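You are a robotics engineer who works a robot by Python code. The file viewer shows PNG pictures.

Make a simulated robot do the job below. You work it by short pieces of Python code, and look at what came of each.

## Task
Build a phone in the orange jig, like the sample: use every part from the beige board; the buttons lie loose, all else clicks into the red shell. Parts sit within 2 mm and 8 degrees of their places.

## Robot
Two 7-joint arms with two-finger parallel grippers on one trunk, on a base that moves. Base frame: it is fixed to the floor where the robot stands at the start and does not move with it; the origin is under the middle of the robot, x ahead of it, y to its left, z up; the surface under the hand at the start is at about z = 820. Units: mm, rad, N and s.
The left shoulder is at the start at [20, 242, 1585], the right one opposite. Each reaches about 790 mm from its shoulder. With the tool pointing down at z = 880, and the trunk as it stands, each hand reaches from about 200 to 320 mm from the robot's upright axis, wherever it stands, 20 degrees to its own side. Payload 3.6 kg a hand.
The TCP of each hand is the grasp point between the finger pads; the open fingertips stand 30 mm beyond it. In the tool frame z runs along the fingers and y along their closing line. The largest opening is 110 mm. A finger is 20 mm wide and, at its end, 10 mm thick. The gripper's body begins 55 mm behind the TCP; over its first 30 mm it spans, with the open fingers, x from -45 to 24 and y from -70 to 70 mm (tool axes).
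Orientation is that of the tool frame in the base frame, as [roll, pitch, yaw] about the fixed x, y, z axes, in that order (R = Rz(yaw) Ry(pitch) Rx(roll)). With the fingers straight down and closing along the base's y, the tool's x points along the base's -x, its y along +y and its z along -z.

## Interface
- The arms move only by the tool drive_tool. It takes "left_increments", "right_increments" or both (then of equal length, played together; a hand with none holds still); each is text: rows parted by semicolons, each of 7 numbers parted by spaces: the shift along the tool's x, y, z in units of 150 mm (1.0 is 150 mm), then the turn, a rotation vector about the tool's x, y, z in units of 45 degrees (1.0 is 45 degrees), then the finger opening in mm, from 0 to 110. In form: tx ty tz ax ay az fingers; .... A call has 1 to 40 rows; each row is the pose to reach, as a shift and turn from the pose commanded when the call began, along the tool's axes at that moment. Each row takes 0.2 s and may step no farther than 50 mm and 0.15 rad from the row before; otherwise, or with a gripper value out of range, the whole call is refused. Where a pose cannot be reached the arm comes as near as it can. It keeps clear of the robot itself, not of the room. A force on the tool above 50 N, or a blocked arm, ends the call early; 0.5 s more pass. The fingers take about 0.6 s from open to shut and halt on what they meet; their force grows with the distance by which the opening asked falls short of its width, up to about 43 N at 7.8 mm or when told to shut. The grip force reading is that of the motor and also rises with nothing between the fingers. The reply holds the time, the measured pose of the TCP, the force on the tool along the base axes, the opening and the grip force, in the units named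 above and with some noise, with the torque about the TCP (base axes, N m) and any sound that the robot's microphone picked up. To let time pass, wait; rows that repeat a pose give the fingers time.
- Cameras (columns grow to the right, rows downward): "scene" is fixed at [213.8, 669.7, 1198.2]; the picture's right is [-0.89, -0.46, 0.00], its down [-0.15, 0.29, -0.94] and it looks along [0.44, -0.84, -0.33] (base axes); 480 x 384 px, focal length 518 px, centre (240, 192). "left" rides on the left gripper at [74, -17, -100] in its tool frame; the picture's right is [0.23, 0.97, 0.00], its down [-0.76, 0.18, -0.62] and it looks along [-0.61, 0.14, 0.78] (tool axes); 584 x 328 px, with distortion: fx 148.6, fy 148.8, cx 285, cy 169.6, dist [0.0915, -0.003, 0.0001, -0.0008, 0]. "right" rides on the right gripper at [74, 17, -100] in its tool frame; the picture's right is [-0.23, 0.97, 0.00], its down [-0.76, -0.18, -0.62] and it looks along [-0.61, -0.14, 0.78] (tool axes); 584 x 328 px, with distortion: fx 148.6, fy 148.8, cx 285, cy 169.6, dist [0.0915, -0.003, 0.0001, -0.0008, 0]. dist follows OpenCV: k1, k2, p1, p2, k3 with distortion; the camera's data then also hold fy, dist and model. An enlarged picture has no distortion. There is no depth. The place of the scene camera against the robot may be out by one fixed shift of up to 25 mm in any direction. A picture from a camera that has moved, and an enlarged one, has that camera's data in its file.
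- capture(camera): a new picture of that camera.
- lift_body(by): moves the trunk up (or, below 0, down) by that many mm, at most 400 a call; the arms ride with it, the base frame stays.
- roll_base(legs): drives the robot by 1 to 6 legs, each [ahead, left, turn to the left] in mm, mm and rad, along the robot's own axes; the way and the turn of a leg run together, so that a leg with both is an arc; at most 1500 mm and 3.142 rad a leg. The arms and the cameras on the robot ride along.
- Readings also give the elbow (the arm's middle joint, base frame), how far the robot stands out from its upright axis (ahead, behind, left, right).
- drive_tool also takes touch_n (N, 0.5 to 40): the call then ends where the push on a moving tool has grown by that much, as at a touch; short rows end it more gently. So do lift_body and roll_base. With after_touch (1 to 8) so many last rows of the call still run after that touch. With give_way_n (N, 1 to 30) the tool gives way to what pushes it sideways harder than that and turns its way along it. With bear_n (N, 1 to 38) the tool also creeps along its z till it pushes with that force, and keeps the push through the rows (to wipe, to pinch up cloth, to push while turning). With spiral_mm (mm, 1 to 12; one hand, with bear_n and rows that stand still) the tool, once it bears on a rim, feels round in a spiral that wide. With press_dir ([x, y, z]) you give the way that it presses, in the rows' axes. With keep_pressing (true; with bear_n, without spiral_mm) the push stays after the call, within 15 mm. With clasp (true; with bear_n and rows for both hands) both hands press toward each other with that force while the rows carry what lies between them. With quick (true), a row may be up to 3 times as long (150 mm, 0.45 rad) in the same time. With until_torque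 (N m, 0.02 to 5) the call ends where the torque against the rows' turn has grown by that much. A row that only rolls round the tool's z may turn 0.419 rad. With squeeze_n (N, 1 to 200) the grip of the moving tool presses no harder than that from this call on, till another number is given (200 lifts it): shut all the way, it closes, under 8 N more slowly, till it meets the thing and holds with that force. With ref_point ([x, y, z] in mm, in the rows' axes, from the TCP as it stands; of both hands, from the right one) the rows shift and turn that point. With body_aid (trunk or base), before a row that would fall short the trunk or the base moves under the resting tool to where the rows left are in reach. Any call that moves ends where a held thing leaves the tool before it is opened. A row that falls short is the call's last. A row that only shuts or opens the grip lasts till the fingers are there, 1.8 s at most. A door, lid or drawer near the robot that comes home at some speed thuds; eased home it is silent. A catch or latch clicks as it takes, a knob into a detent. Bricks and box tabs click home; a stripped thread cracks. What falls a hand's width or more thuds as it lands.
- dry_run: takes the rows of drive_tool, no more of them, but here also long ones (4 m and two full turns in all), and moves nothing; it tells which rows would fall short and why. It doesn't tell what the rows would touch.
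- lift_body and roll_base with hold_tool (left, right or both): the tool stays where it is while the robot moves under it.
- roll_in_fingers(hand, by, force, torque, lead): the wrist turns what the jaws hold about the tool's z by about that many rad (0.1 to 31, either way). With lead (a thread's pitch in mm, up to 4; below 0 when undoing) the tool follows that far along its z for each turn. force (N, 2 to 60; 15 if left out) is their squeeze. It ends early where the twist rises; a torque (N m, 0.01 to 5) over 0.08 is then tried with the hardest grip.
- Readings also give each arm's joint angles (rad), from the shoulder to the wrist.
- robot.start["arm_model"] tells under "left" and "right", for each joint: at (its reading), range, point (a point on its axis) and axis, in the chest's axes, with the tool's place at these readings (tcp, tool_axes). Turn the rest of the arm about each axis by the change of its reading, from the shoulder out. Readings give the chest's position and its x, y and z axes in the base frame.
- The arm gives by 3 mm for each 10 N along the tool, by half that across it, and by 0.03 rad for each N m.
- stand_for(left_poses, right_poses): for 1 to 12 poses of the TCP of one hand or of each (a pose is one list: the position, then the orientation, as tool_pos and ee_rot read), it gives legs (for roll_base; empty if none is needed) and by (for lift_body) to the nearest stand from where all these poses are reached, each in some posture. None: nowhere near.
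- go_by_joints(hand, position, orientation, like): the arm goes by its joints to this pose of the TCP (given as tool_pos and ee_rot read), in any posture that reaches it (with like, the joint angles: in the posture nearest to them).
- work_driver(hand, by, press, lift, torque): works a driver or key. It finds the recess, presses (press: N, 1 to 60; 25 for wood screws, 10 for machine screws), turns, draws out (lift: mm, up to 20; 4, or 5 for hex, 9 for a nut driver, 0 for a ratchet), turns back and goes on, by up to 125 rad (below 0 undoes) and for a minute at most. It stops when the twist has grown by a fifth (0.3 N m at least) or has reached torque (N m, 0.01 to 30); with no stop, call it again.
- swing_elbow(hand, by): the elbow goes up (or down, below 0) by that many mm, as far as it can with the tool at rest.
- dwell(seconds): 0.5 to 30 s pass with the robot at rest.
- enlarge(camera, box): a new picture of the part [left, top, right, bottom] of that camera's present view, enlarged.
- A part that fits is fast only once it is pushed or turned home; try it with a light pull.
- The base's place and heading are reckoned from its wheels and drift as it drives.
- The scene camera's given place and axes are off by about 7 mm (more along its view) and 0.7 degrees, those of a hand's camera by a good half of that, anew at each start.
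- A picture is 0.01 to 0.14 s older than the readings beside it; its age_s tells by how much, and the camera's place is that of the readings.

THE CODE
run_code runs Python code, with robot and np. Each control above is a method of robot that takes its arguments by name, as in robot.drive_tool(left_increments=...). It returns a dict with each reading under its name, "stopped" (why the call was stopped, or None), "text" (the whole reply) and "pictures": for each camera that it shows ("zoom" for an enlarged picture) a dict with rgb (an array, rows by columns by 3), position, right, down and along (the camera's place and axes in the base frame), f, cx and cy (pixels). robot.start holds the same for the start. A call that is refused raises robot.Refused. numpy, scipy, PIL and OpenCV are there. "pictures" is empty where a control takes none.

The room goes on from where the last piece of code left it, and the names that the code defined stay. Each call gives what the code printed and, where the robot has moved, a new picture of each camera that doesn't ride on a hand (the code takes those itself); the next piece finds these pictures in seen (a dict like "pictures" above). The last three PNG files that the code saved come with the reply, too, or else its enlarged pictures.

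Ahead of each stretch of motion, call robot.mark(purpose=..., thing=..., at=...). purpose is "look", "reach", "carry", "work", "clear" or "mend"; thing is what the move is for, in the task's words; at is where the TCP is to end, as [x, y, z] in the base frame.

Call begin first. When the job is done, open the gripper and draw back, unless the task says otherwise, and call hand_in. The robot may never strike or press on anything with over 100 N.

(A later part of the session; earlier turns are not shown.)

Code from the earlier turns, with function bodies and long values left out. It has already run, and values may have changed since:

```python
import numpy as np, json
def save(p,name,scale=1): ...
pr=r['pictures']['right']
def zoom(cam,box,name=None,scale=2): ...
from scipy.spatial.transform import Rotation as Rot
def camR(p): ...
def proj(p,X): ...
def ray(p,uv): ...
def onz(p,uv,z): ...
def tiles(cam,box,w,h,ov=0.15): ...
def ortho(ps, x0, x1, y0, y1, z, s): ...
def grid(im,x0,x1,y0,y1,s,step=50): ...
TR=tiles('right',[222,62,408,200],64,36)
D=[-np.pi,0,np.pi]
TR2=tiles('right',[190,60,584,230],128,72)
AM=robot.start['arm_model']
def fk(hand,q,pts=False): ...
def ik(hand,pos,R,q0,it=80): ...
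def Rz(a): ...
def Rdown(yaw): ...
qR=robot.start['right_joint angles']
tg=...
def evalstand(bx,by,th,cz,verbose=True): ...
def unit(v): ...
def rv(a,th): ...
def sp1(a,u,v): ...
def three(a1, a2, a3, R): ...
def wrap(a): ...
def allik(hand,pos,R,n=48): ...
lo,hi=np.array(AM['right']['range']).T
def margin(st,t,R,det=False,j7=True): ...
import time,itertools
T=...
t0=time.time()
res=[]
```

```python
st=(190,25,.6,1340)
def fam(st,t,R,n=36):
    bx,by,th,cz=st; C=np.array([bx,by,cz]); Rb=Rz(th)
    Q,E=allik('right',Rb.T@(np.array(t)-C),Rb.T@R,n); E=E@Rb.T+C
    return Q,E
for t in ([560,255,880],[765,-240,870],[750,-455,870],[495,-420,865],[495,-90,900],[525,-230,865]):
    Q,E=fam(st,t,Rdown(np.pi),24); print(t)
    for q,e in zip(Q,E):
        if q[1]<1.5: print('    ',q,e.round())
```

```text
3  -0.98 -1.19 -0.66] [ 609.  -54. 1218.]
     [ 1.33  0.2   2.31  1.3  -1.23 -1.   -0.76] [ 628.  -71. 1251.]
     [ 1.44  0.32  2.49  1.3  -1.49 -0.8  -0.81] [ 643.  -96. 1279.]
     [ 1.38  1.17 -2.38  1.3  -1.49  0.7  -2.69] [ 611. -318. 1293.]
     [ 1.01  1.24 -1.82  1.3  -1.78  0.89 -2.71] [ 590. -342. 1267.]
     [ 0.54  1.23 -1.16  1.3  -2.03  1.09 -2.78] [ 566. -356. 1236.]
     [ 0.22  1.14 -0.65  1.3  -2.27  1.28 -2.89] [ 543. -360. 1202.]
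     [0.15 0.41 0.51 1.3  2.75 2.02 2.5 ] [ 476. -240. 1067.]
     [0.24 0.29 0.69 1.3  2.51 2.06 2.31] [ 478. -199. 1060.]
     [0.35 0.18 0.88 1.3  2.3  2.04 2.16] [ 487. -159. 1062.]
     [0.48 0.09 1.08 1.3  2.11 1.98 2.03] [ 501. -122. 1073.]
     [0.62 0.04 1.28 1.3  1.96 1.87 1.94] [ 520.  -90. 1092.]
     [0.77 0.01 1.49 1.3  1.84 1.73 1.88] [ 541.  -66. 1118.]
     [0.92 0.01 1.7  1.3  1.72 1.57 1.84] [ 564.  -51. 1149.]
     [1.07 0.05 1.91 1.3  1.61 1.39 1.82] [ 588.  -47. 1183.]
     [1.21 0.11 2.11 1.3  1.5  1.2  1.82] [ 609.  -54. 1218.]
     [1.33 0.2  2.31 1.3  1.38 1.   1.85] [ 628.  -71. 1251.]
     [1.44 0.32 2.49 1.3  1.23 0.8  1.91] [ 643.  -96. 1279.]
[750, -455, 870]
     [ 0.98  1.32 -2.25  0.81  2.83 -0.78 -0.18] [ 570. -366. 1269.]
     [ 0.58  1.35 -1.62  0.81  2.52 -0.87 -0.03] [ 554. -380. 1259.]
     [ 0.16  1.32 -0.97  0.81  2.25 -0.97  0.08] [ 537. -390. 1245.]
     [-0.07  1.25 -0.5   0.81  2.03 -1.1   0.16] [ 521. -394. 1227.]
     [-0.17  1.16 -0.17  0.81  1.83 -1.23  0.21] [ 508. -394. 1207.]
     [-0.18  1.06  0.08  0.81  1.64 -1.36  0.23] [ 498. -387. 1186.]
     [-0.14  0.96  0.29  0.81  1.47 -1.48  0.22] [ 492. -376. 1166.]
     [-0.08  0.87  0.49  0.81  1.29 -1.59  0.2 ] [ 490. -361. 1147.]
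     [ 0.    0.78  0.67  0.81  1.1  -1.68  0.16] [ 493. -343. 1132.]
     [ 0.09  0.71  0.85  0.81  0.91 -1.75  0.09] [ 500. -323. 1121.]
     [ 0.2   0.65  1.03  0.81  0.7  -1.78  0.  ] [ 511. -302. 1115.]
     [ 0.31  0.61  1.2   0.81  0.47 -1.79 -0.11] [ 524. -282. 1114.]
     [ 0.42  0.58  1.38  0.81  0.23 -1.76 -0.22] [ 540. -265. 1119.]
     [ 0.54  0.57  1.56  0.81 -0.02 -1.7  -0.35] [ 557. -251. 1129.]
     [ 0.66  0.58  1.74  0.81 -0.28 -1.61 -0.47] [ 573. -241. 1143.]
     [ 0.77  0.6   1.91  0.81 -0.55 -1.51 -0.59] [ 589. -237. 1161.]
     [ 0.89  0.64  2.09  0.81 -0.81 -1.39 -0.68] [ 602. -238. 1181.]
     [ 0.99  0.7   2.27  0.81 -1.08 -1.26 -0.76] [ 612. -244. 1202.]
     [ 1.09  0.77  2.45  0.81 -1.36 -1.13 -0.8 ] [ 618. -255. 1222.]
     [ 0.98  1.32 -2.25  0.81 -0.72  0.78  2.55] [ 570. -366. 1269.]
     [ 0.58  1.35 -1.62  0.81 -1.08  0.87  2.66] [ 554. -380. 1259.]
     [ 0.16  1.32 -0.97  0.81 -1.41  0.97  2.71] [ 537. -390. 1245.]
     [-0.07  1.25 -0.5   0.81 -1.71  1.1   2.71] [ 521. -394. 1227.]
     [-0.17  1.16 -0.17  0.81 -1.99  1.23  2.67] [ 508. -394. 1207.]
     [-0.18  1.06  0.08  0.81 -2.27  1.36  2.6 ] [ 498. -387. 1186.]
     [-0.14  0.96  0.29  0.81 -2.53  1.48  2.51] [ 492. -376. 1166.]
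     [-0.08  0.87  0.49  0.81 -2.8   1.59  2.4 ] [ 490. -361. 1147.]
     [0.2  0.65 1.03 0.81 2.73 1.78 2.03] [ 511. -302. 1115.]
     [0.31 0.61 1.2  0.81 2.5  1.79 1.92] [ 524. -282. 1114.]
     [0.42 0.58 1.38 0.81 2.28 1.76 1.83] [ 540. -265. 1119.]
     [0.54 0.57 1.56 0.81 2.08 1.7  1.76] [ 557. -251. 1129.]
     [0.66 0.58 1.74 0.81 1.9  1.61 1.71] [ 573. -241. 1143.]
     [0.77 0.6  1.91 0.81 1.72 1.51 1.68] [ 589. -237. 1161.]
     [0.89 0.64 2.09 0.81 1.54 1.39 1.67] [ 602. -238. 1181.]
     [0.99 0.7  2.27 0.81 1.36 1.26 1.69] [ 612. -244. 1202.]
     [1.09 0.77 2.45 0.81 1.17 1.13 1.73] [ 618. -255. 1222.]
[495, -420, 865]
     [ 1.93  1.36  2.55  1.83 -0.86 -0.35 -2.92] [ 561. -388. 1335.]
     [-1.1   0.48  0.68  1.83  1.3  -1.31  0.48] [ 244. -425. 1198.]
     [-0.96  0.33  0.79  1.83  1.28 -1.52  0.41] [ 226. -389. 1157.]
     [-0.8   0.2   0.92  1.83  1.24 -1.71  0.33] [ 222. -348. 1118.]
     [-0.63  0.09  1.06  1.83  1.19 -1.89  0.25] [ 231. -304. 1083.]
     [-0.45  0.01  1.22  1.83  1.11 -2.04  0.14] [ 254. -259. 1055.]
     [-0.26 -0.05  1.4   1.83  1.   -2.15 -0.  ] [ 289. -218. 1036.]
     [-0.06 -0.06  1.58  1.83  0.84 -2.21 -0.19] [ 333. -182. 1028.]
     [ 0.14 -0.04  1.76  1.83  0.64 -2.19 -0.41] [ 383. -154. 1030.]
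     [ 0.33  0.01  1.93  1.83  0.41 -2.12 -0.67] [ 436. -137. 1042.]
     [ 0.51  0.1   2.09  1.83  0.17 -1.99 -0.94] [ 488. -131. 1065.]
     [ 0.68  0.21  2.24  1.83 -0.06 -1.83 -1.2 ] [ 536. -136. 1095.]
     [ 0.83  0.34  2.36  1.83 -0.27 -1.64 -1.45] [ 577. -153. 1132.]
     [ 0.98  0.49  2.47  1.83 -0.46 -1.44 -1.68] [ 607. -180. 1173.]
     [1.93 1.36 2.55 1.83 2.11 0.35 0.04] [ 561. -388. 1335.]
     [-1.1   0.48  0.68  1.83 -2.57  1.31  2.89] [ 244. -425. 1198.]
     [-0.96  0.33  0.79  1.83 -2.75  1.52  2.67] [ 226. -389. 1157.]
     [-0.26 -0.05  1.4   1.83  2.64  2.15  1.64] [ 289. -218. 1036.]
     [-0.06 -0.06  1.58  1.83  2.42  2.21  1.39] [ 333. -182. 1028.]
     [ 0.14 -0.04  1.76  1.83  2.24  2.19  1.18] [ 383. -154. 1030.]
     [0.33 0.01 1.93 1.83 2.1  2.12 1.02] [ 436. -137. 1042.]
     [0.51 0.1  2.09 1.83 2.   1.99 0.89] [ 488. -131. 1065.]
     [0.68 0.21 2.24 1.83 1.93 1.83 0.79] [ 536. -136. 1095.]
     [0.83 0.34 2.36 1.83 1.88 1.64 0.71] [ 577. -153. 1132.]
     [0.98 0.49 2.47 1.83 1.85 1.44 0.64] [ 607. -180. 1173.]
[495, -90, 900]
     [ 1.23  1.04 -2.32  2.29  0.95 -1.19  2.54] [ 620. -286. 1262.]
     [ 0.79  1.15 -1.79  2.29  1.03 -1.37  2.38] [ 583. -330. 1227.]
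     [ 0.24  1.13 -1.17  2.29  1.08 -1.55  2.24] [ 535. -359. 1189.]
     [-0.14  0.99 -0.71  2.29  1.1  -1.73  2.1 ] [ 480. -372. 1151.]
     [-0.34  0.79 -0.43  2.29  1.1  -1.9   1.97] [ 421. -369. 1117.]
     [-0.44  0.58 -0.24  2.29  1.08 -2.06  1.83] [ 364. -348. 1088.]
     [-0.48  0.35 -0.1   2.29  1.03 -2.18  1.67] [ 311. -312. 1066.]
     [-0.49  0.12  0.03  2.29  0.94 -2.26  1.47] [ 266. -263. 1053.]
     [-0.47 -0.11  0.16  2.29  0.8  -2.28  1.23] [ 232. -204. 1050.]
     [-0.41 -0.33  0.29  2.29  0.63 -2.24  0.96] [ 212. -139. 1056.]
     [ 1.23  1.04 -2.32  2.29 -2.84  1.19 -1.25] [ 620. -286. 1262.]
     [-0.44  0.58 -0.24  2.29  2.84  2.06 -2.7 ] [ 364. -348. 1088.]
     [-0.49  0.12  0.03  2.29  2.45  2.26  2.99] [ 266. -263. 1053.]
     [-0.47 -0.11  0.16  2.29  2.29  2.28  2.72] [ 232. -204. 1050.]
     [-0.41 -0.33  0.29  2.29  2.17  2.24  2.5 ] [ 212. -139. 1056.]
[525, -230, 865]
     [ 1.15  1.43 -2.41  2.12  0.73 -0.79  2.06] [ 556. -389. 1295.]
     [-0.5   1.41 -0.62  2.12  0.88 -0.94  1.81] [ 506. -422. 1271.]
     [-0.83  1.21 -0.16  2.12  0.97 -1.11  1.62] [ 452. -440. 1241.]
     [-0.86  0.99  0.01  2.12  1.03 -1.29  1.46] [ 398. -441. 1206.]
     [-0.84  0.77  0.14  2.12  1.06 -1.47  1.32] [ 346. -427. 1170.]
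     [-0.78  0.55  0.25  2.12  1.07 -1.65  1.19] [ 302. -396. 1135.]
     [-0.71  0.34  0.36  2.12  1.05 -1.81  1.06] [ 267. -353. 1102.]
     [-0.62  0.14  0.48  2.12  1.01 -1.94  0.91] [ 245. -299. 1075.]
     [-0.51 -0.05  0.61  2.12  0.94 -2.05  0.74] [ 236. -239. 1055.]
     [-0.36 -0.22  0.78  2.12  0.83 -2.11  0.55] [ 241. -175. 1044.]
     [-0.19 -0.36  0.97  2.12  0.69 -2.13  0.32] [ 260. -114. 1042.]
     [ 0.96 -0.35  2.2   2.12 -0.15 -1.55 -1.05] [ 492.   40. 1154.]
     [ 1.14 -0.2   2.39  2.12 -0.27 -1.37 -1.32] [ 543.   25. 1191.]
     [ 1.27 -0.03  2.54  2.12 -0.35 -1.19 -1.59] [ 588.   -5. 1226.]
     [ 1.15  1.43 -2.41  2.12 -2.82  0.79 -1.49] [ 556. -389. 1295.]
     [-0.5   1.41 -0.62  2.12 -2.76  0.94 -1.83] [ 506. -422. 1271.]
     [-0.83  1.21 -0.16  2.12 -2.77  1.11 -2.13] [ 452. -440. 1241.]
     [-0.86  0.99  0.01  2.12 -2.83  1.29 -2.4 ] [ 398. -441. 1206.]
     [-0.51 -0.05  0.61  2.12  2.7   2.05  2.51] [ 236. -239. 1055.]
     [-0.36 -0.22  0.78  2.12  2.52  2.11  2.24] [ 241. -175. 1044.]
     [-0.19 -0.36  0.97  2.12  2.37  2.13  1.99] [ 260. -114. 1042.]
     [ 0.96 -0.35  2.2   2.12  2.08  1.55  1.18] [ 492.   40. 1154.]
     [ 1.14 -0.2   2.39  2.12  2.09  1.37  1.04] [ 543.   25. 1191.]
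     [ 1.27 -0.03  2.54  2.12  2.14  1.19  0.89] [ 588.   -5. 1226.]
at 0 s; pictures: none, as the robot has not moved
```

```python
for t in ([560,255,880],[765,-240,870],[760,-100,865]):
    Q,E=fam(st,t,Rdown(np.pi),24); print(t)
    for q,e in zip(Q,E):
        if q[1]<1.3 and q[2]<1.2 and q[2]>-2: print('    ',q,e.round())
r=robot.capture(camera='right'); print(r.keys(), r['text'])
print(np.array([robot.capture(camera='right')['pictures']['right']['position'] for i in range(4)]))
print(np.array([p['position'] for p in TR]))
print(robot.stand_for(right_poses=[[float(a) for a in p]+D for p in T])['text'])
```

```text
[560, 255, 880]
     [ 1.19  0.07 -1.93  1.09  1.72 -1.26  2.09] [ 575.    4. 1214.]
     [ 1.06  0.1  -1.69  1.09  1.58 -1.42  2.11] [ 567.  -11. 1184.]
     [ 0.93  0.1  -1.45  1.09  1.44 -1.58  2.1 ] [ 552.  -21. 1156.]
     [ 0.8   0.07 -1.21  1.09  1.3  -1.72  2.07] [ 530.  -27. 1130.]
     [ 0.69  0.01 -0.98  1.09  1.14 -1.84  2.01] [ 504.  -26. 1109.]
     [ 0.59 -0.08 -0.76  1.09  0.96 -1.93  1.92] [ 473.  -20. 1094.]
     [ 0.51 -0.18 -0.54  1.09  0.76 -1.97  1.81] [ 442.   -9. 1086.]
     [ 0.45 -0.3  -0.33  1.09  0.54 -1.97  1.67] [ 412.    7. 1086.]
     [ 1.19  0.07 -1.93  1.09 -2.11  1.26 -1.75] [ 575.    4. 1214.]
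     [ 1.06  0.1  -1.69  1.09 -2.38  1.42 -1.85] [ 567.  -11. 1184.]
     [ 0.93  0.1  -1.45  1.09 -2.64  1.58 -1.98] [ 552.  -21. 1156.]
     [ 0.59 -0.08 -0.76  1.09  2.86  1.93 -2.47] [ 473.  -20. 1094.]
     [ 0.51 -0.18 -0.54  1.09  2.61  1.97 -2.63] [ 442.   -9. 1086.]
     [ 0.45 -0.3  -0.33  1.09  2.38  1.97 -2.77] [ 412.    7. 1086.]
[765, -240, 870]
     [ 1.01  1.24 -1.82  1.3   1.84 -0.89  0.9 ] [ 590. -342. 1267.]
     [ 0.54  1.23 -1.16  1.3   1.7  -1.09  0.95] [ 566. -356. 1236.]
     [ 0.22  1.14 -0.65  1.3   1.59 -1.28  0.96] [ 543. -360. 1202.]
     [ 0.07  1.   -0.31  1.3   1.48 -1.47  0.96] [ 521. -354. 1167.]
     [ 0.02  0.85 -0.06  1.3   1.37 -1.64  0.93] [ 503. -337. 1134.]
     [ 0.03  0.7   0.15  1.3   1.25 -1.8   0.88] [ 488. -311. 1105.]
     [ 0.08  0.55  0.33  1.3   1.11 -1.93  0.8 ] [ 479. -278. 1083.]
     [ 0.15  0.41  0.51  1.3   0.95 -2.02  0.7 ] [ 476. -240. 1067.]
     [ 0.24  0.29  0.69  1.3   0.75 -2.06  0.56] [ 478. -199. 1060.]
     [ 0.35  0.18  0.88  1.3   0.52 -2.04  0.39] [ 487. -159. 1062.]
     [ 0.48  0.09  1.08  1.3   0.28 -1.98  0.19] [ 501. -122. 1073.]
     [ 1.01  1.24 -1.82  1.3  -1.78  0.89 -2.71] [ 590. -342. 1267.]
     [ 0.54  1.23 -1.16  1.3  -2.03  1.09 -2.78] [ 566. -356. 1236.]
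     [ 0.22  1.14 -0.65  1.3  -2.27  1.28 -2.89] [ 543. -360. 1202.]
     [0.15 0.41 0.51 1.3  2.75 2.02 2.5 ] [ 476. -240. 1067.]
     [0.24 0.29 0.69 1.3  2.51 2.06 2.31] [ 478. -199. 1060.]
     [0.35 0.18 0.88 1.3  2.3  2.04 2.16] [ 487. -159. 1062.]
     [0.48 0.09 1.08 1.3  2.11 1.98 2.03] [ 501. -122. 1073.]
[760, -100, 865]
     [ 1.08  0.99 -1.82  1.32  1.71 -1.02  1.29] [ 620. -271. 1243.]
     [ 0.8   0.99 -1.37  1.32  1.6  -1.22  1.31] [ 600. -285. 1209.]
     [ 0.55  0.93 -0.95  1.32  1.49 -1.41  1.3 ] [ 577. -289. 1174.]
     [ 0.38  0.82 -0.61  1.32  1.39 -1.59  1.28] [ 552. -283. 1141.]
     [ 0.29  0.68 -0.33  1.32  1.27 -1.75  1.23] [ 529. -266. 1110.]
     [ 0.25  0.53 -0.1   1.32  1.14 -1.89  1.16] [ 508. -239. 1085.]
     [ 0.25  0.38  0.11  1.32  0.99 -1.99  1.06] [ 491. -205. 1067.]
     [ 0.28  0.23  0.31  1.32  0.81 -2.04  0.93] [ 478. -166. 1058.]
     [ 0.34  0.09  0.52  1.32  0.59 -2.04  0.76] [ 472. -125. 1057.]
     [ 0.43 -0.04  0.73  1.32  0.35 -2.    0.57] [ 471.  -84. 1066.]
     [ 0.55 -0.14  0.95  1.32  0.09 -1.9   0.37] [ 477.  -46. 1083.]
     [ 0.69 -0.22  1.18  1.32 -0.16 -1.77  0.17] [ 489.  -14. 1107.]
     [ 1.08  0.99 -1.82  1.32 -1.98  1.02 -2.4 ] [ 620. -271. 1243.]
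     [ 0.8   0.99 -1.37  1.32 -2.22  1.22 -2.51] [ 600. -285. 1209.]
     [ 0.55  0.93 -0.95  1.32 -2.45  1.41 -2.64] [ 577. -289. 1174.]
     [ 0.38  0.82 -0.61  1.32 -2.7   1.59 -2.81] [ 552. -283. 1141.]
     [0.25 0.38 0.11 1.32 2.82 1.99 2.89] [ 491. -205. 1067.]
     [0.28 0.23 0.31 1.32 2.58 2.04 2.7 ] [ 478. -166. 1058.]
     [0.34 0.09 0.52 1.32 2.36 2.05 2.53] [ 472. -125. 1057.]
     [ 0.43 -0.04  0.73  1.32  2.17  2.    2.4 ] [ 471.  -84. 1066.]
     [ 0.55 -0.14  0.95  1.32  2.01  1.9   2.29] [ 477.  -46. 1083.]
     [ 0.69 -0.22  1.18  1.32  1.88  1.77  2.22] [ 489.  -14. 1107.]
dict_keys(['stopped', 'text', 'taken', 'pictures']) taken
[[ 361.5 -310.1 1271. ]
 [ 361.5 -310.1 1271. ]
 [ 361.5 -310.1 1271. ]
 [ 361.5 -310.1 1271. ]]
[[ 361.5 -310.1 1271. ]
 [ 361.5 -310.1 1271. ]
 [ 361.5 -310.1 1271. ]
 [ 361.5 -310.1 1271. ]
 [ 361.5 -310.1 1271. ]
 [ 361.5 -310.1 1271. ]
 [ 361.5 -310.1 1271. ]
 [ 361.5 -310.1 1271. ]
 [ 361.5 -310.1 1271. ]
 [ 361.5 -310.1 1271. ]
 [ 361.5 -310.1 1271. ]
 [ 361.5 -310.1 1271. ]
 [ 361.5 -310.1 1271. ]
 [ 361.5 -310.1 1271. ]
 [ 361.5 -310.1 1271. ]
 [ 361.5 -310.1 1271. ]
 [ 361.5 -310.1 1271. ]
 [ 361.5 -310.1 1271. ]
 [ 361.5 -310.1 1271. ]
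 [ 361.5 -310.1 1271. ]]
legs: [[225.0, 0.0, 0.0], [0.0, 0.0, 1.047]]
by: -200.0
at 0 s; pictures: scene
```

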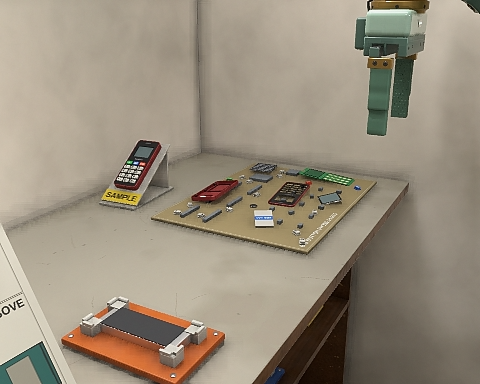

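```python
C0=np.array(robot.start['chest position'])
def sweep(hand,q0,q1,C=C0,Rb=np.eye(3)):
    pts=[]
    for s in np.linspace(0,1,21):
        p,R,P,A=fk(hand,np.array(q0)+s*(np.array(q1)-np.array(q0)),True)
        loc=np.array([[0,65,30],[0,-65,30],[-45,70,-70],[-45,-70,-70],[95,17,-100],[24,70,-70],[24,-70,-70]])
        pts.append(np.vstack([p+loc@R.T,P[3],P[5]])@Rb.T+C)
    return np.array(pts)
for yaw in (np.pi,np.pi+.4,np.pi+.9):
  Q,E=allik('right',np.array([430,-200,-290.]),Rdown(yaw),24)
  for q,e in zip(Q,E):
    if q[5]<0 and -1.0<q[2]<0.4 and q[1]<1.2:
        s=sweep('right',qR,q); print('%.2f'%yaw,q,e.round(),'min',s.reshape(-1,3).min(0).round(),'max',s.reshape(-1,3).max(0).round())
def rowsfor(p0,R0,poses):
    out=[]
    for p,R,f in poses:
        t=R0.T@(np.array(p)-p0)/150; a=Rot.from_matrix(R0.T@R).as_rotvec()/(np.pi/4)
        out.append(' '.join('%.5f'%v for v in np.r_[t,a])+' %.2f'%f)
    return '; '.join(out)
def eul(e): return Rot.from_euler('xyz',e).as_matrix()
pL=np.array(robot.start['left_tool_pos']); RL=eul(robot.start['left_ee_rot'])
print(robot.dry_run(left_increments=rowsfor(pL,RL,[([170,310,1150],RL,110)]))['text'])
```

```text
3.14 [ 0.82  0.59 -0.86  1.77  1.9  -2.4   1.77] [ 230. -397. -172.] min [ 168. -483. 1142.] max [ 668.    5. 1633.]
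3.14 [ 0.67  0.45 -0.61  1.77  2.01 -2.78  1.95] [ 217. -361. -212.] min [ 168. -487. 1142.] max [ 666.   -4. 1613.]
3.54 [ 0.82  0.59 -0.86  1.77  1.9  -2.4   1.37] [ 230. -397. -172.] min [ 168. -481. 1142.] max [ 663.   11. 1630.]
3.54 [ 0.67  0.45 -0.61  1.77  2.01 -2.78  1.55] [ 217. -361. -212.] min [ 168. -485. 1142.] max [ 661.    1. 1605.]
4.04 [ 0.82  0.59 -0.86  1.77  1.9  -2.4   0.87] [ 230. -397. -172.] min [ 168. -478. 1142.] max [ 662.   14. 1644.]
4.04 [ 0.67  0.45 -0.61  1.77  2.01 -2.78  1.05] [ 217. -361. -212.] min [ 168. -482. 1142.] max [ 655.    2. 1616.]
every row is in reach
at 0 s; pictures: scene
```

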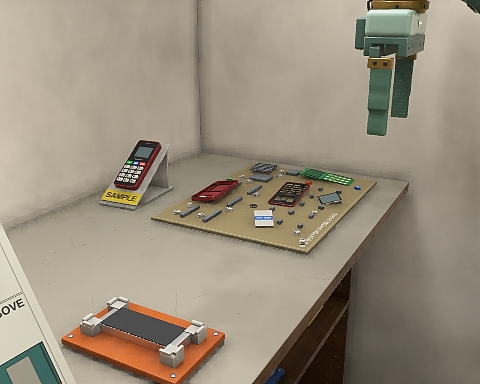

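```python
for tgt in ([380,-200,-560],[400,-200,-520],[340,-220,-580]):
  Q,E=allik('right',np.array(tgt,float),Rdown(np.pi+.3),24)
  for q,e in zip(Q,E):
    if q[5]<0 and -1.2<q[2]<0.5 and q[1]<1.2:
        s=sweep('right',qR,q); tc=np.array([fk('right',np.array(qR)+u*(q-np.array(qR)))[0] for u in np.linspace(0,1,21)])
        d=unit(tc[-1]-tc[0]); dev=np.linalg.norm(np.cross(tc-tc[0],d),axis=1).max()
        print(tgt,q,e.round(),'min',s.reshape(-1,3).min(0).round(),'max',s.reshape(-1,3).max(0).round(),'dev %.0f'%dev)
```

```text
[380, -200, -560] [ 0.54  0.48 -1.15  1.27  1.15 -1.4   0.85] [ 177. -362. -242.] min [ 168. -463.  995.] max [ 684.   -1. 1470.] dev 331
[380, -200, -560] [ 0.4   0.4  -0.88  1.27  1.03 -1.53  0.77] [ 151. -343. -265.] min [ 151. -473.  995.] max [ 677.  -27. 1451.] dev 296
[380, -200, -560] [ 0.29  0.29 -0.62  1.27  0.9  -1.63  0.66] [ 129. -315. -284.] min [ 129. -480.  995.] max [ 669.  -44. 1434.] dev 267
[380, -200, -560] [ 0.22  0.16 -0.39  1.27  0.75 -1.69  0.53] [ 112. -281. -296.] min [ 112. -486.  995.] max [ 661.  -60. 1419.] dev 242
[380, -200, -560] [ 0.17  0.02 -0.17  1.27  0.58 -1.72  0.39] [ 102. -243. -302.] min [ 102. -492.  995.] max [ 653.  -75. 1408.] dev 221
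[380, -200, -560] [ 0.16 -0.13  0.04  1.27  0.39 -1.71  0.22] [  99. -203. -300.] min [  99. -498.  995.] max [ 644.  -92. 1398.] dev 202
[380, -200, -560] [ 0.19 -0.28  0.26  1.27  0.19 -1.67  0.04] [ 104. -164. -291.] min [ 104. -506.  995.] max [ 635. -106. 1392.] dev 185
[400, -200, -520] [ 0.61  0.52 -1.15  1.35  1.24 -1.52  0.91] [ 192. -372. -227.] min [ 168. -465. 1035.] max [ 685.    5. 1496.] dev 362
[400, -200, -520] [ 0.46  0.43 -0.87  1.35  1.13 -1.66  0.84] [ 166. -352. -254.] min [ 165. -475. 1035.] max [ 679.  -21. 1475.] dev 326
[400, -200, -520] [ 0.34  0.32 -0.62  1.35  1.   -1.78  0.74] [ 143. -323. -276.] min [ 143. -482. 1035.] max [ 671.  -39. 1457.] dev 295
[400, -200, -520] [ 0.26  0.18 -0.39  1.35  0.85 -1.86  0.62] [ 126. -286. -291.] min [ 126. -487. 1035.] max [ 666.  -53. 1442.] dev 269
[400, -200, -520] [ 0.22  0.03 -0.18  1.35  0.67 -1.9   0.47] [ 116. -245. -298.] min [ 116. -491. 1035.] max [ 660.  -66. 1431.] dev 250
[400, -200, -520] [ 0.21 -0.13  0.03  1.35  0.47 -1.89  0.3 ] [ 112. -203. -296.] min [ 112. -496. 1035.] max [ 653.  -82. 1421.] dev 232
[400, -200, -520] [ 0.23 -0.28  0.25  1.35  0.25 -1.83  0.11] [ 116. -161. -287.] min [ 116. -503. 1035.] max [ 647.  -99. 1414.] dev 214
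[340, -220, -580] [ 0.42  0.55 -1.12  1.35  1.07 -1.35  0.85] [ 146. -383. -249.] min [ 146. -471.  975.] max [ 672.  -24. 1459.] dev 292
[340, -220, -580] [ 0.27  0.46 -0.84  1.35  0.97 -1.47  0.75] [ 117. -362. -272.] min [ 117. -481.  975.] max [ 662.  -51. 1439.] dev 254
[340, -220, -580] [ 0.16  0.34 -0.59  1.35  0.85 -1.57  0.63] [  92. -332. -291.] min [  92. -489.  975.] max [ 652.  -69. 1422.] dev 225
[340, -220, -580] [ 0.09  0.2  -0.36  1.35  0.72 -1.63  0.49] [  74. -295. -304.] min [  74. -496.  975.] max [ 642.  -85. 1407.] dev 202
[340, -220, -580] [ 0.05  0.05 -0.14  1.35  0.56 -1.67  0.33] [  64. -254. -310.] min [  64. -502.  975.] max [ 633. -100. 1395.] dev 182
[340, -220, -580] [ 0.04 -0.1   0.07  1.35  0.39 -1.66  0.16] [  62. -211. -309.] min [  62. -508.  975.] max [ 622. -115. 1387.] dev 165
[340, -220, -580] [ 0.07 -0.26  0.28  1.35  0.21 -1.62 -0.03] [  69. -170. -301.] min [  69. -513.  975.] max [ 610. -129. 1382.] dev 148
at 0 s; pictures: none, as the robot has not moved
```

```python
from scipy.spatial.transform import Slerp
from scipy.ndimage import gaussian_filter1d
ST=dict(robot.start); LOG=[]
def upd(r):
    for k,v in r.items():
        if k!='pictures': ST[k]=v
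    LOG.append({k:v for k,v in r.items() if k!='pictures'}); return r
def pose(h='right'): return np.array(ST[h+'_tool_pos'],float),eul(ST[h+'_ee_rot'])
def show(r=None,h='right'):
    print('t',ST['time_s'],'stop',ST['stopped'],'pos',ST[h+'_tool_pos'],'rot',ST[h+'_ee_rot'],'F',ST[h+'_force'],'M',ST[h+'_moment'],'open',ST[h+'_opening'],'gf',ST[h+'_grasp_force'],'q',ST[h+'_joint angles'],'elb',ST[h+'_elbow'])
    for l in ST['text'].split('\n'):
        if not l.startswith(('time_s','left_','right_','trunk','robot x','stands','chest')): print('   >',l)
def path(way,h='right',vmax=44,wmax=0.13,round_mm=18,start=None,ramp=2.0):
    # way: list of (pos,R,opening); returns evenly timed, corner-rounded poses
    p0,R0=pose(h) if start is None else start[:2]; f0=ST.get(h+'_cmd_open',ST[h+'_opening']) if start is None else start[2]
    W=[(p0,R0,f0)]+[(np.array(p,float),R,f) for p,R,f in way]
    Ps=[];Qs=[];Fs=[];cs=[0]
    for a,b in zip(W[:-1],W[1:]):
        ang=Rot.from_matrix(a[1].T@b[1]).magnitude()
        cs.append(cs[-1]+max(np.linalg.norm(b[0]-a[0])/vmax,ang/wmax,1e-3))
    n=600; c=np.linspace(0,cs[-1],n)
    P=np.stack([np.interp(c,cs,[w[0][i] for w in W]) for i in range(3)],1); F=np.interp(c,cs,[w[2] for w in W])
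    Qn=Slerp(cs,Rot.from_matrix([w[1] for w in W]))(np.clip(c,0,cs[-1])).as_quat()
    for i in range(1,n):
        if Qn[i]@Qn[i-1]<0: Qn[i]*=-1
    if len(way)>1 and round_mm>0:
        sg=round_mm/vmax/cs[-1]*n; k=min(int(4*sg)+1,n-1)
        def sm(X):
            Xp=np.concatenate([2*X[0]-X[k:0:-1],X,2*X[-1]-X[-2:-k-2:-1]]); return gaussian_filter1d(Xp,sg,axis=0,truncate=3.9)[k:-k]
        P=sm(P); Qn=unit(sm(Qn))
    L=cs[-1]; N=max(1,int(np.ceil(L+min(ramp,L))))
    tr=min(ramp,N/2); t=np.arange(1,N+1.)
    s=np.where(t<tr,t*t/(2*tr),np.where(t>N-tr,N-tr-(N-t)**2/(2*tr),t-tr/2))/(N-tr) if N>1 else np.array([1.])
    out=[]
    for u in s*(n-1):
        i=min(int(u),n-2); a=u-i
        out.append((P[i]*(1-a)+P[i+1]*a,Rot.from_quat(Qn[i]*(1-a)+Qn[i+1]*a).as_matrix(),F[i]*(1-a)+F[i+1]*a))
    out[-1]=W[-1]
    return out
def rowsfor(p0,R0,poses):
    out=[]; prev=np.zeros(3)
    for p,R,f in poses:
        t=R0.T@(np.array(p)-p0)/150; a=Rot.from_matrix(R0.T@R).as_rotvec(); n=np.linalg.norm(a)
        if n>1:
            b=a/n*(n-2*np.pi)
            if np.linalg.norm(b-prev)<np.linalg.norm(a-prev): a=b
        prev=a
        out.append(' '.join('%.5f'%v for v in np.r_[t,a/(np.pi/4)])+' %.2f'%np.clip(f,0,110))
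    return '; '.join(out)
def drive(poses,h='right',**kw):
    p0,R0=pose(h)
    r=upd(robot.drive_tool(**{h+'_increments':rowsfor(p0,R0,poses)},**kw)); ST[h+'_cmd_open']=poses[-1][2]
    return r
def dry(poses,h='right'):
    p0,R0=pose(h); return robot.dry_run(**{h+'_increments':rowsfor(p0,R0,poses)})['text']
tgt=np.array([370,-150,-565.])
Q,E=allik('right',tgt,Rdown(np.pi+.3),48)
for q,e in zip(Q,E):
    if q[5]<0 and -.6<q[2]<0.3 and q[1]<1.2:
        s=sweep('right',qR,q); tc=np.array([fk('right',np.array(qR)+u*(q-np.array(qR)))[0] for u in np.linspace(0,1,21)])
        d=unit(tc[-1]-tc[0]); dev=np.linalg.norm(np.cross(tc-tc[0],d),axis=1).max()
        print(q,e.round(),'min',s.reshape(-1,3).min(0).round(),'max',s.reshape(-1,3).max(0).round(),'dev %.0f'%dev)
robot.mark(purpose='clear',thing='idle left hand, out of the way of the orange jig',at=[170,310,1150])
r=drive(path([([170,310,1150],RL,110)],'left'),'left'); show(h='left'); print(r['text']); print(r['pictures'].keys())
```

```text
[ 0.25  0.15 -0.56  1.25  0.76 -1.66  0.68] [ 120. -272. -295.] min [ 120. -475.  990.] max [ 664.   -5. 1422.] dev 273
[ 0.21  0.08 -0.45  1.25  0.68 -1.68  0.61] [ 111. -254. -299.] min [ 111. -477.  990.] max [ 661.  -13. 1415.] dev 261
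[ 0.18  0.01 -0.34  1.25  0.59 -1.7   0.54] [ 104. -236. -302.] min [ 103. -478.  990.] max [ 657.  -20. 1408.] dev 250
[ 0.16 -0.06 -0.23  1.25  0.5  -1.7   0.46] [  98. -217. -302.] min [  98. -480.  990.] max [ 653.  -28. 1402.] dev 239
[ 0.15 -0.13 -0.12  1.25  0.41 -1.69  0.38] [  94. -198. -301.] min [  94. -482.  990.] max [ 648.  -36. 1397.] dev 229
[ 0.14 -0.2  -0.02  1.25  0.31 -1.68  0.29] [  92. -178. -298.] min [  92. -484.  990.] max [ 643.  -44. 1392.] dev 219
[ 0.15 -0.28  0.09  1.25  0.21 -1.65  0.2 ] [  93. -159. -293.] min [  92. -485.  990.] max [ 638.  -50. 1388.] dev 208
[ 0.16 -0.35  0.2   1.25  0.1  -1.62  0.11] [  94. -141. -287.] min [  94. -488.  990.] max [ 633.  -57. 1385.] dev 198
t 2.5 stop None pos [169.8, 311.3, 1150.6] rot [-3.141, -0.001, 3.141] F [0.1, 0.1, 0.1] M [0.02, 0.0, 0.01] open 109.9 gf 0.1 q [-0.59, 0.475, 0.026, 2.316, 1.098, -2.053, 0.988] elb [-107.4, 383.4, 1340.2]
   > left joints allow a turn about the tool's z of: [4.363, -1.571]
time_s: 2.5
left_tool_pos: [169.8, 311.3, 1150.6]
left_ee_rot: [-3.141, -0.001, 3.141]
left_force: [0.1, 0.1, 0.1]
left_moment: [0.02, 0.0, 0.01]
left_opening: 109.9
left_grasp_force: 0.1
left_joint angles: [-0.59, 0.475, 0.026, 2.316, 1.098, -2.053, 0.988]
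left_elbow: [-107.4, 383.4, 1340.2]
right_tool_pos: [435.1, -327.8, 1172.1]
right_ee_rot: [-3.141, -0.001, 3.142]
right_force: [-0.5, -0.3, -0.2]
right_moment: [0.0, -0.03, -0.02]
right_opening: 109.8
right_grasp_force: 0.1
right_joint angles: [0.407, -0.087, 0.38, 1.504, 2.035, 2.347, 1.88]
right_elbow: [169.9, -224.3, 1313.3]
left joints allow a turn about the tool's z of: [4.363, -1.571]
trunk travel left (down, up): [-699.0, 65.0]
robot x, y, heading: [-3.1, -2.1, 0.001]
stands out: [489.0, 275.0, 454.0, 397.0]
chest position: [0.0, -0.5, 1585.3]
chest axes: [[1.0, 0.0, -0.0015], [0.0, 1.0, 0.0001], [0.0015, -0.0001, 1.0]]
dict_keys([])
at 2 s; pictures: scene
```

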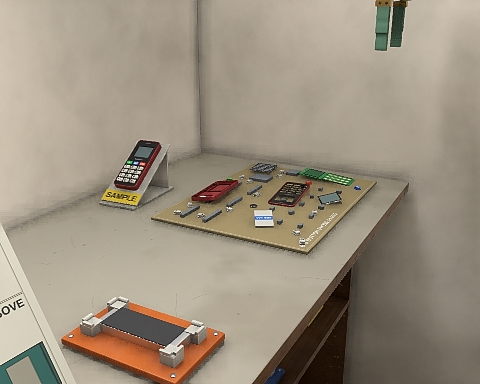

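```python
pl2=robot.capture(camera='left')['pictures']['left']; save(pl2,'a.png',2)
tgt=np.array([365,-195,-572.]); Rt=Rdown(np.pi+.3)
Q,E=allik('right',tgt,Rt,96)
k=[i for i,q in enumerate(Q) if q[5]<0 and q[1]<1.2]; q=Q[min(k,key=lambda i:abs(Q[i][1]+.2)+abs(Q[i][2]-.15))]
s=sweep('right',qR,q); tc=np.array([fk('right',np.array(qR)+u*(q-np.array(qR)))[0] for u in np.linspace(0,1,21)])
d=unit(tc[-1]-tc[0]); dev=np.linalg.norm(np.cross(tc-tc[0],d),axis=1).max()
print(q,'min',s.reshape(-1,3).min(0).round(),'max',s.reshape(-1,3).max(0).round(),'dev %.0f'%dev)
robot.mark(purpose='reach',thing='red shell',at=[760,-240,870])
if s.reshape(-1,3).min(0)[1]>-510:
  try:
    r=upd(robot.go_by_joints(hand='right',position=(tgt+C0).tolist(),orientation=Rot.from_matrix(Rt).as_euler('xyz').tolist(),like=q.tolist())); show()
  except robot.Refused as e: print('refused',e)
```

```text
[ 0.13 -0.21  0.15  1.27  0.27 -1.65  0.12] min [  88. -501.  983.] max [ 632.  -96. 1388.] dev 185
refused it found no way there; nothing moved
at 2 s; pictures: scene, a.png
```

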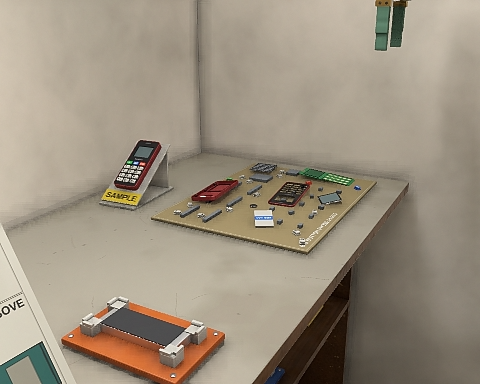

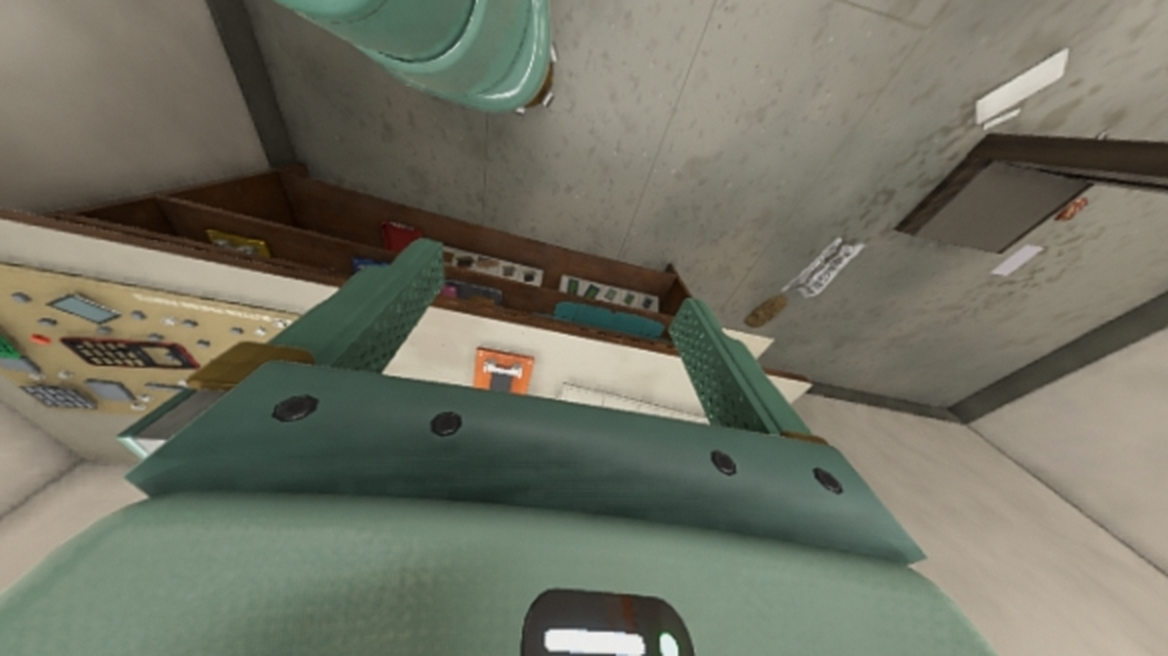

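```python
z=zoom('left',[180,105,260,155],'a.png',2); z=zoom('left',[265,125,345,175],'b.png',2); z=zoom('left',[90,95,200,150],'c.png',2)
```

```text
at 2 s; pictures: a.png, b.png, c.png
```

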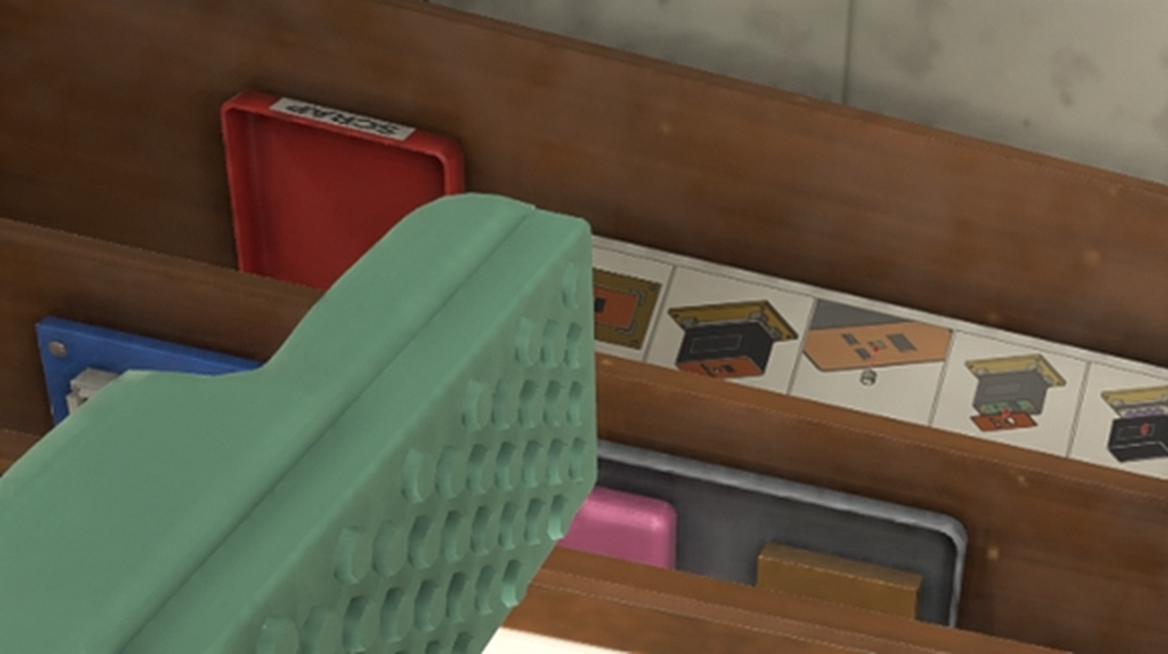

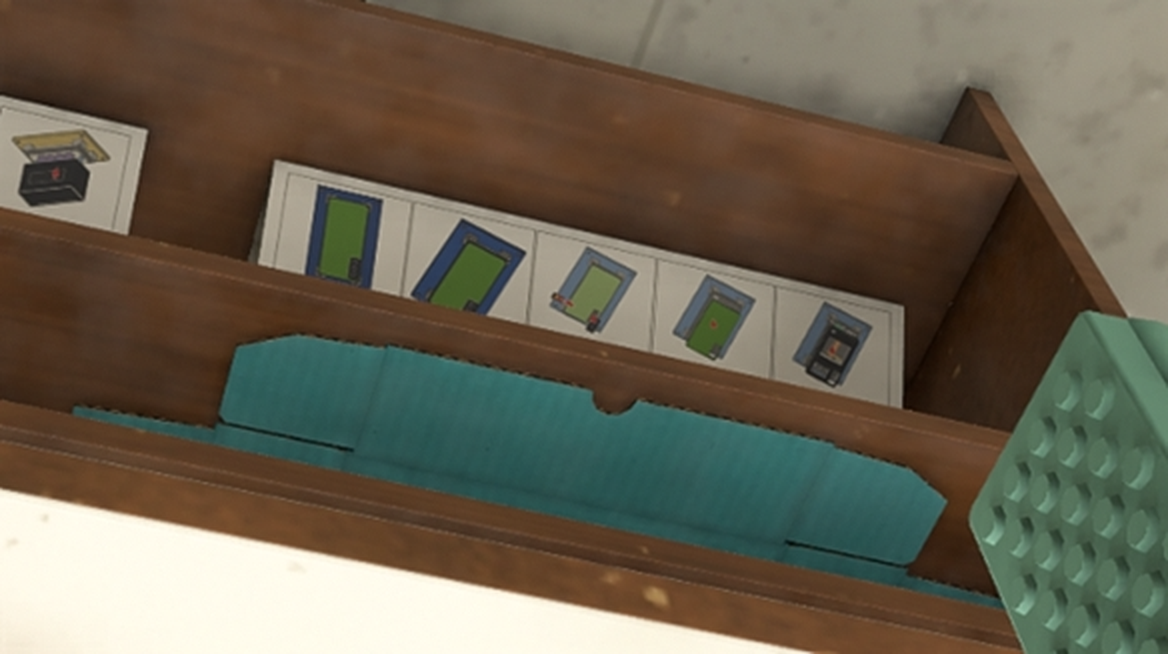

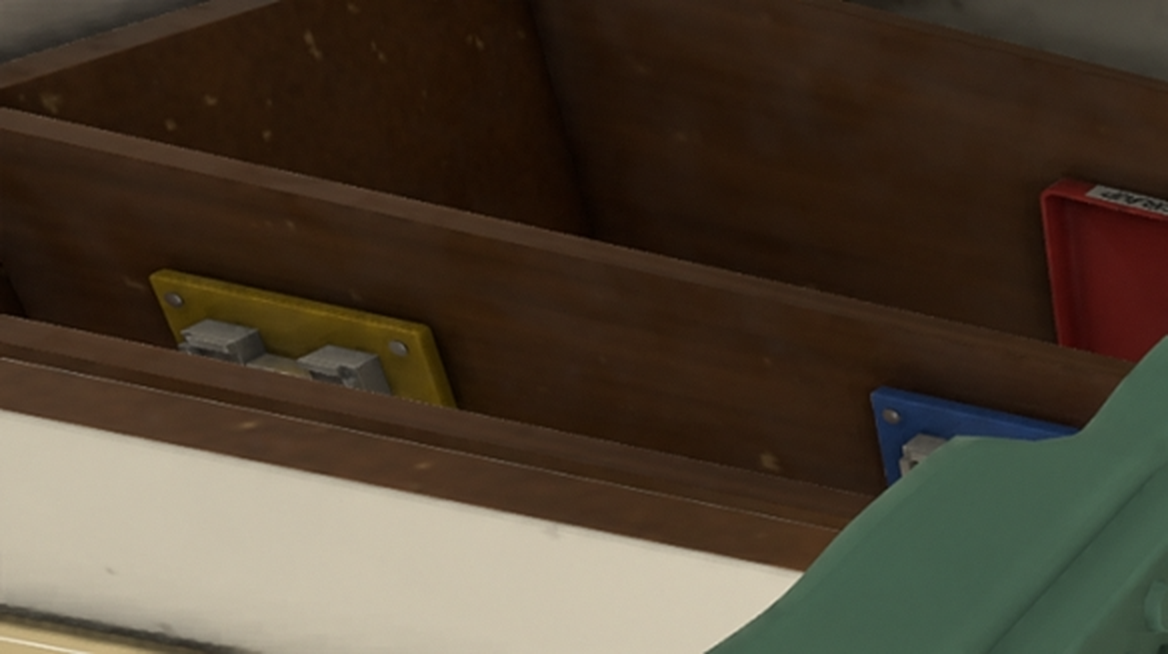

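```python
c=[]
for tx,ty,tz in itertools.product((260,300,340),(-140,-180,-220),(-600,-630,-660)):
    tgt=np.array([tx,ty,tz],float)
    Q,E=allik('right',tgt,Rt,48)
    for q in Q:
        if q[5]<0 and -.03<q[1]<.35 and abs(q[2])<1:
            tc=np.array([fk('right',np.array(qR)+u*(q-np.array(qR)))[0] for u in np.linspace(0,1,15)])
            d=unit(tc[-1]-tc[0]); dev=np.linalg.norm(np.cross(tc-tc[0],d),axis=1).max()
            if dev<175:
                s=sweep('right',qR,q).reshape(-1,3)
                if s.min(0)[1]>-505: c.append((dev,tgt,q,s.min(0)))
c.sort(key=lambda a:a[0]); print(len(c))
for a in c[:12]: print('%.0f'%a[0],a[1],a[2],a[3].round())
```

```text
19
149 [ 260. -220. -630.] [-0.13  0.13 -0.24  1.37  0.51 -1.43  0.33] [   6. -504.  925.]
150 [ 260. -220. -660.] [-0.08  0.11 -0.25  1.2   0.45 -1.29  0.27] [  22. -501.  895.]
157 [ 300. -220. -630.] [-0.02  0.04 -0.14  1.24  0.45 -1.44  0.24] [  42. -504.  925.]
159 [ 300. -220. -660.] [ 0.04  0.03 -0.14  1.05  0.4  -1.28  0.17] [  60. -501.  895.]
159 [ 260. -220. -630.] [-0.11  0.2  -0.35  1.37  0.57 -1.42  0.42] [  13. -501.  925.]
159 [ 300. -220. -600.] [-0.06  0.05 -0.14  1.4   0.51 -1.58  0.3 ] [  29. -505.  955.]
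160 [ 260. -220. -660.] [-0.06  0.18 -0.36  1.2   0.52 -1.28  0.35] [  28. -497.  895.]
161 [ 260. -180. -660.] [-0.08 -0.02 -0.19  1.18  0.32 -1.29  0.27] [  22. -490.  895.]
162 [ 260. -220. -600.] [-0.15  0.22 -0.34  1.52  0.62 -1.55  0.48] [   2. -504.  955.]
163 [ 260. -180. -630.] [-0.14 -0.01 -0.2   1.35  0.38 -1.44  0.32] [   6. -491.  925.]
167 [ 300. -220. -630.] [-0.01  0.11 -0.25  1.24  0.53 -1.43  0.32] [  46. -500.  925.]
168 [ 300. -220. -660.] [ 0.05  0.09 -0.25  1.05  0.47 -1.27  0.25] [  63. -496.  895.]
at 2 s; pictures: none, as the robot has not moved
```

```python
tgt=np.array([300,-220,-620.])
try:
    r=upd(robot.go_by_joints(hand='right',position=(tgt+C0).tolist(),orientation=Rot.from_matrix(Rt).as_euler('xyz').tolist(),like=[-0.02,0.1,-0.22,1.29,0.52,-1.48,0.3])); show()
except robot.Refused as e: print('refused',e)
```

```text
t 7.1 stop None pos [299.0, -220.8, 965.3] rot [-3.142, -0.001, -2.839] F [0.9, 0.5, 0.9] M [0.02, 0.03, 0.01] open 109.8 gf 0.1 q [-0.028, 0.096, -0.204, 1.299, 0.524, -1.489, 0.311] elb [39.0, -262.5, 1276.0]
at 7 s; pictures: scene
```

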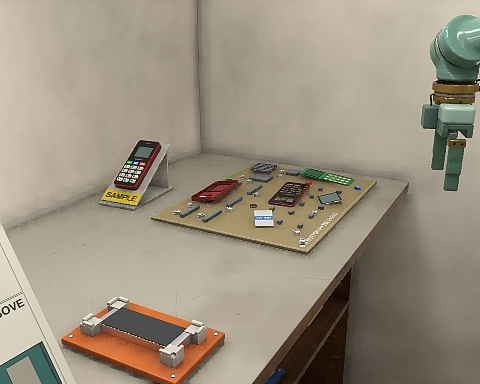

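```python
VIEWS={}
def snap(name,cam='right',box=(100,0,500,230),w=97,h=54):
    full=robot.capture(camera=cam)['pictures'][cam]
    VIEWS[name]=dict(full=full,tiles=tiles(cam,list(box),w,h),pose=pose(cam) if cam!='scene' else None,cam=cam,opening=ST.get(cam+'_opening'))
    return VIEWS[name]
VIEWS['start']=dict(full=pr,tiles=TR+TR2,pose=(np.array(robot.start['right_tool_pos']),eul(robot.start['right_ee_rot'])),cam='right')
v=snap('low'); save(v['full'],'a.png',2)
r=upd(robot.lift_body(by=-245,hold_tool='right')); print(r['text'])
save(robot.capture(camera='left')['pictures']['left'],'b.png',2)
save(robot.capture(camera='right')['pictures']['right'],'c.png',2)
```

```text
time_s: 9.6
left_tool_pos: [168.9, 311.1, 1018.3]
left_ee_rot: [-3.141, -0.001, 3.141]
left_force: [0.0, 0.1, -1.3]
left_moment: [-0.02, -0.02, -0.02]
left_opening: 109.9
left_grasp_force: 0.1
left_joint angles: [-0.599, 0.476, 0.031, 2.328, 1.094, -2.046, 0.988]
left_elbow: [-112.8, 383.6, 1207.2]
right_tool_pos: [299.2, -220.3, 965.8]
right_ee_rot: [-3.141, -0.002, -2.841]
right_force: [-0.5, 0.1, 0.7]
right_moment: [0.0, -0.02, -0.04]
right_opening: 109.8
right_grasp_force: 0.1
right_joint angles: [-0.122, -0.028, -0.044, 1.864, 0.712, -2.152, 0.482]
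right_elbow: [12.5, -231.3, 1140.4]
right hand out of reach, approached as far as the arm can: row 1
trunk travel left (down, up): [-565.0, 198.0]
robot x, y, heading: [-3.1, -2.1, 0.001]
stands out: [360.0, 275.0, 455.0, 297.0]
chest position: [4.8, -1.0, 1452.3]
chest axes: [[0.9999, 0.0, -0.0121], [0.0, 1.0, -0.0001], [0.0121, 0.0001, 0.9999]]
at 10 s; pictures: scene, a.png, b.png, c.png
```

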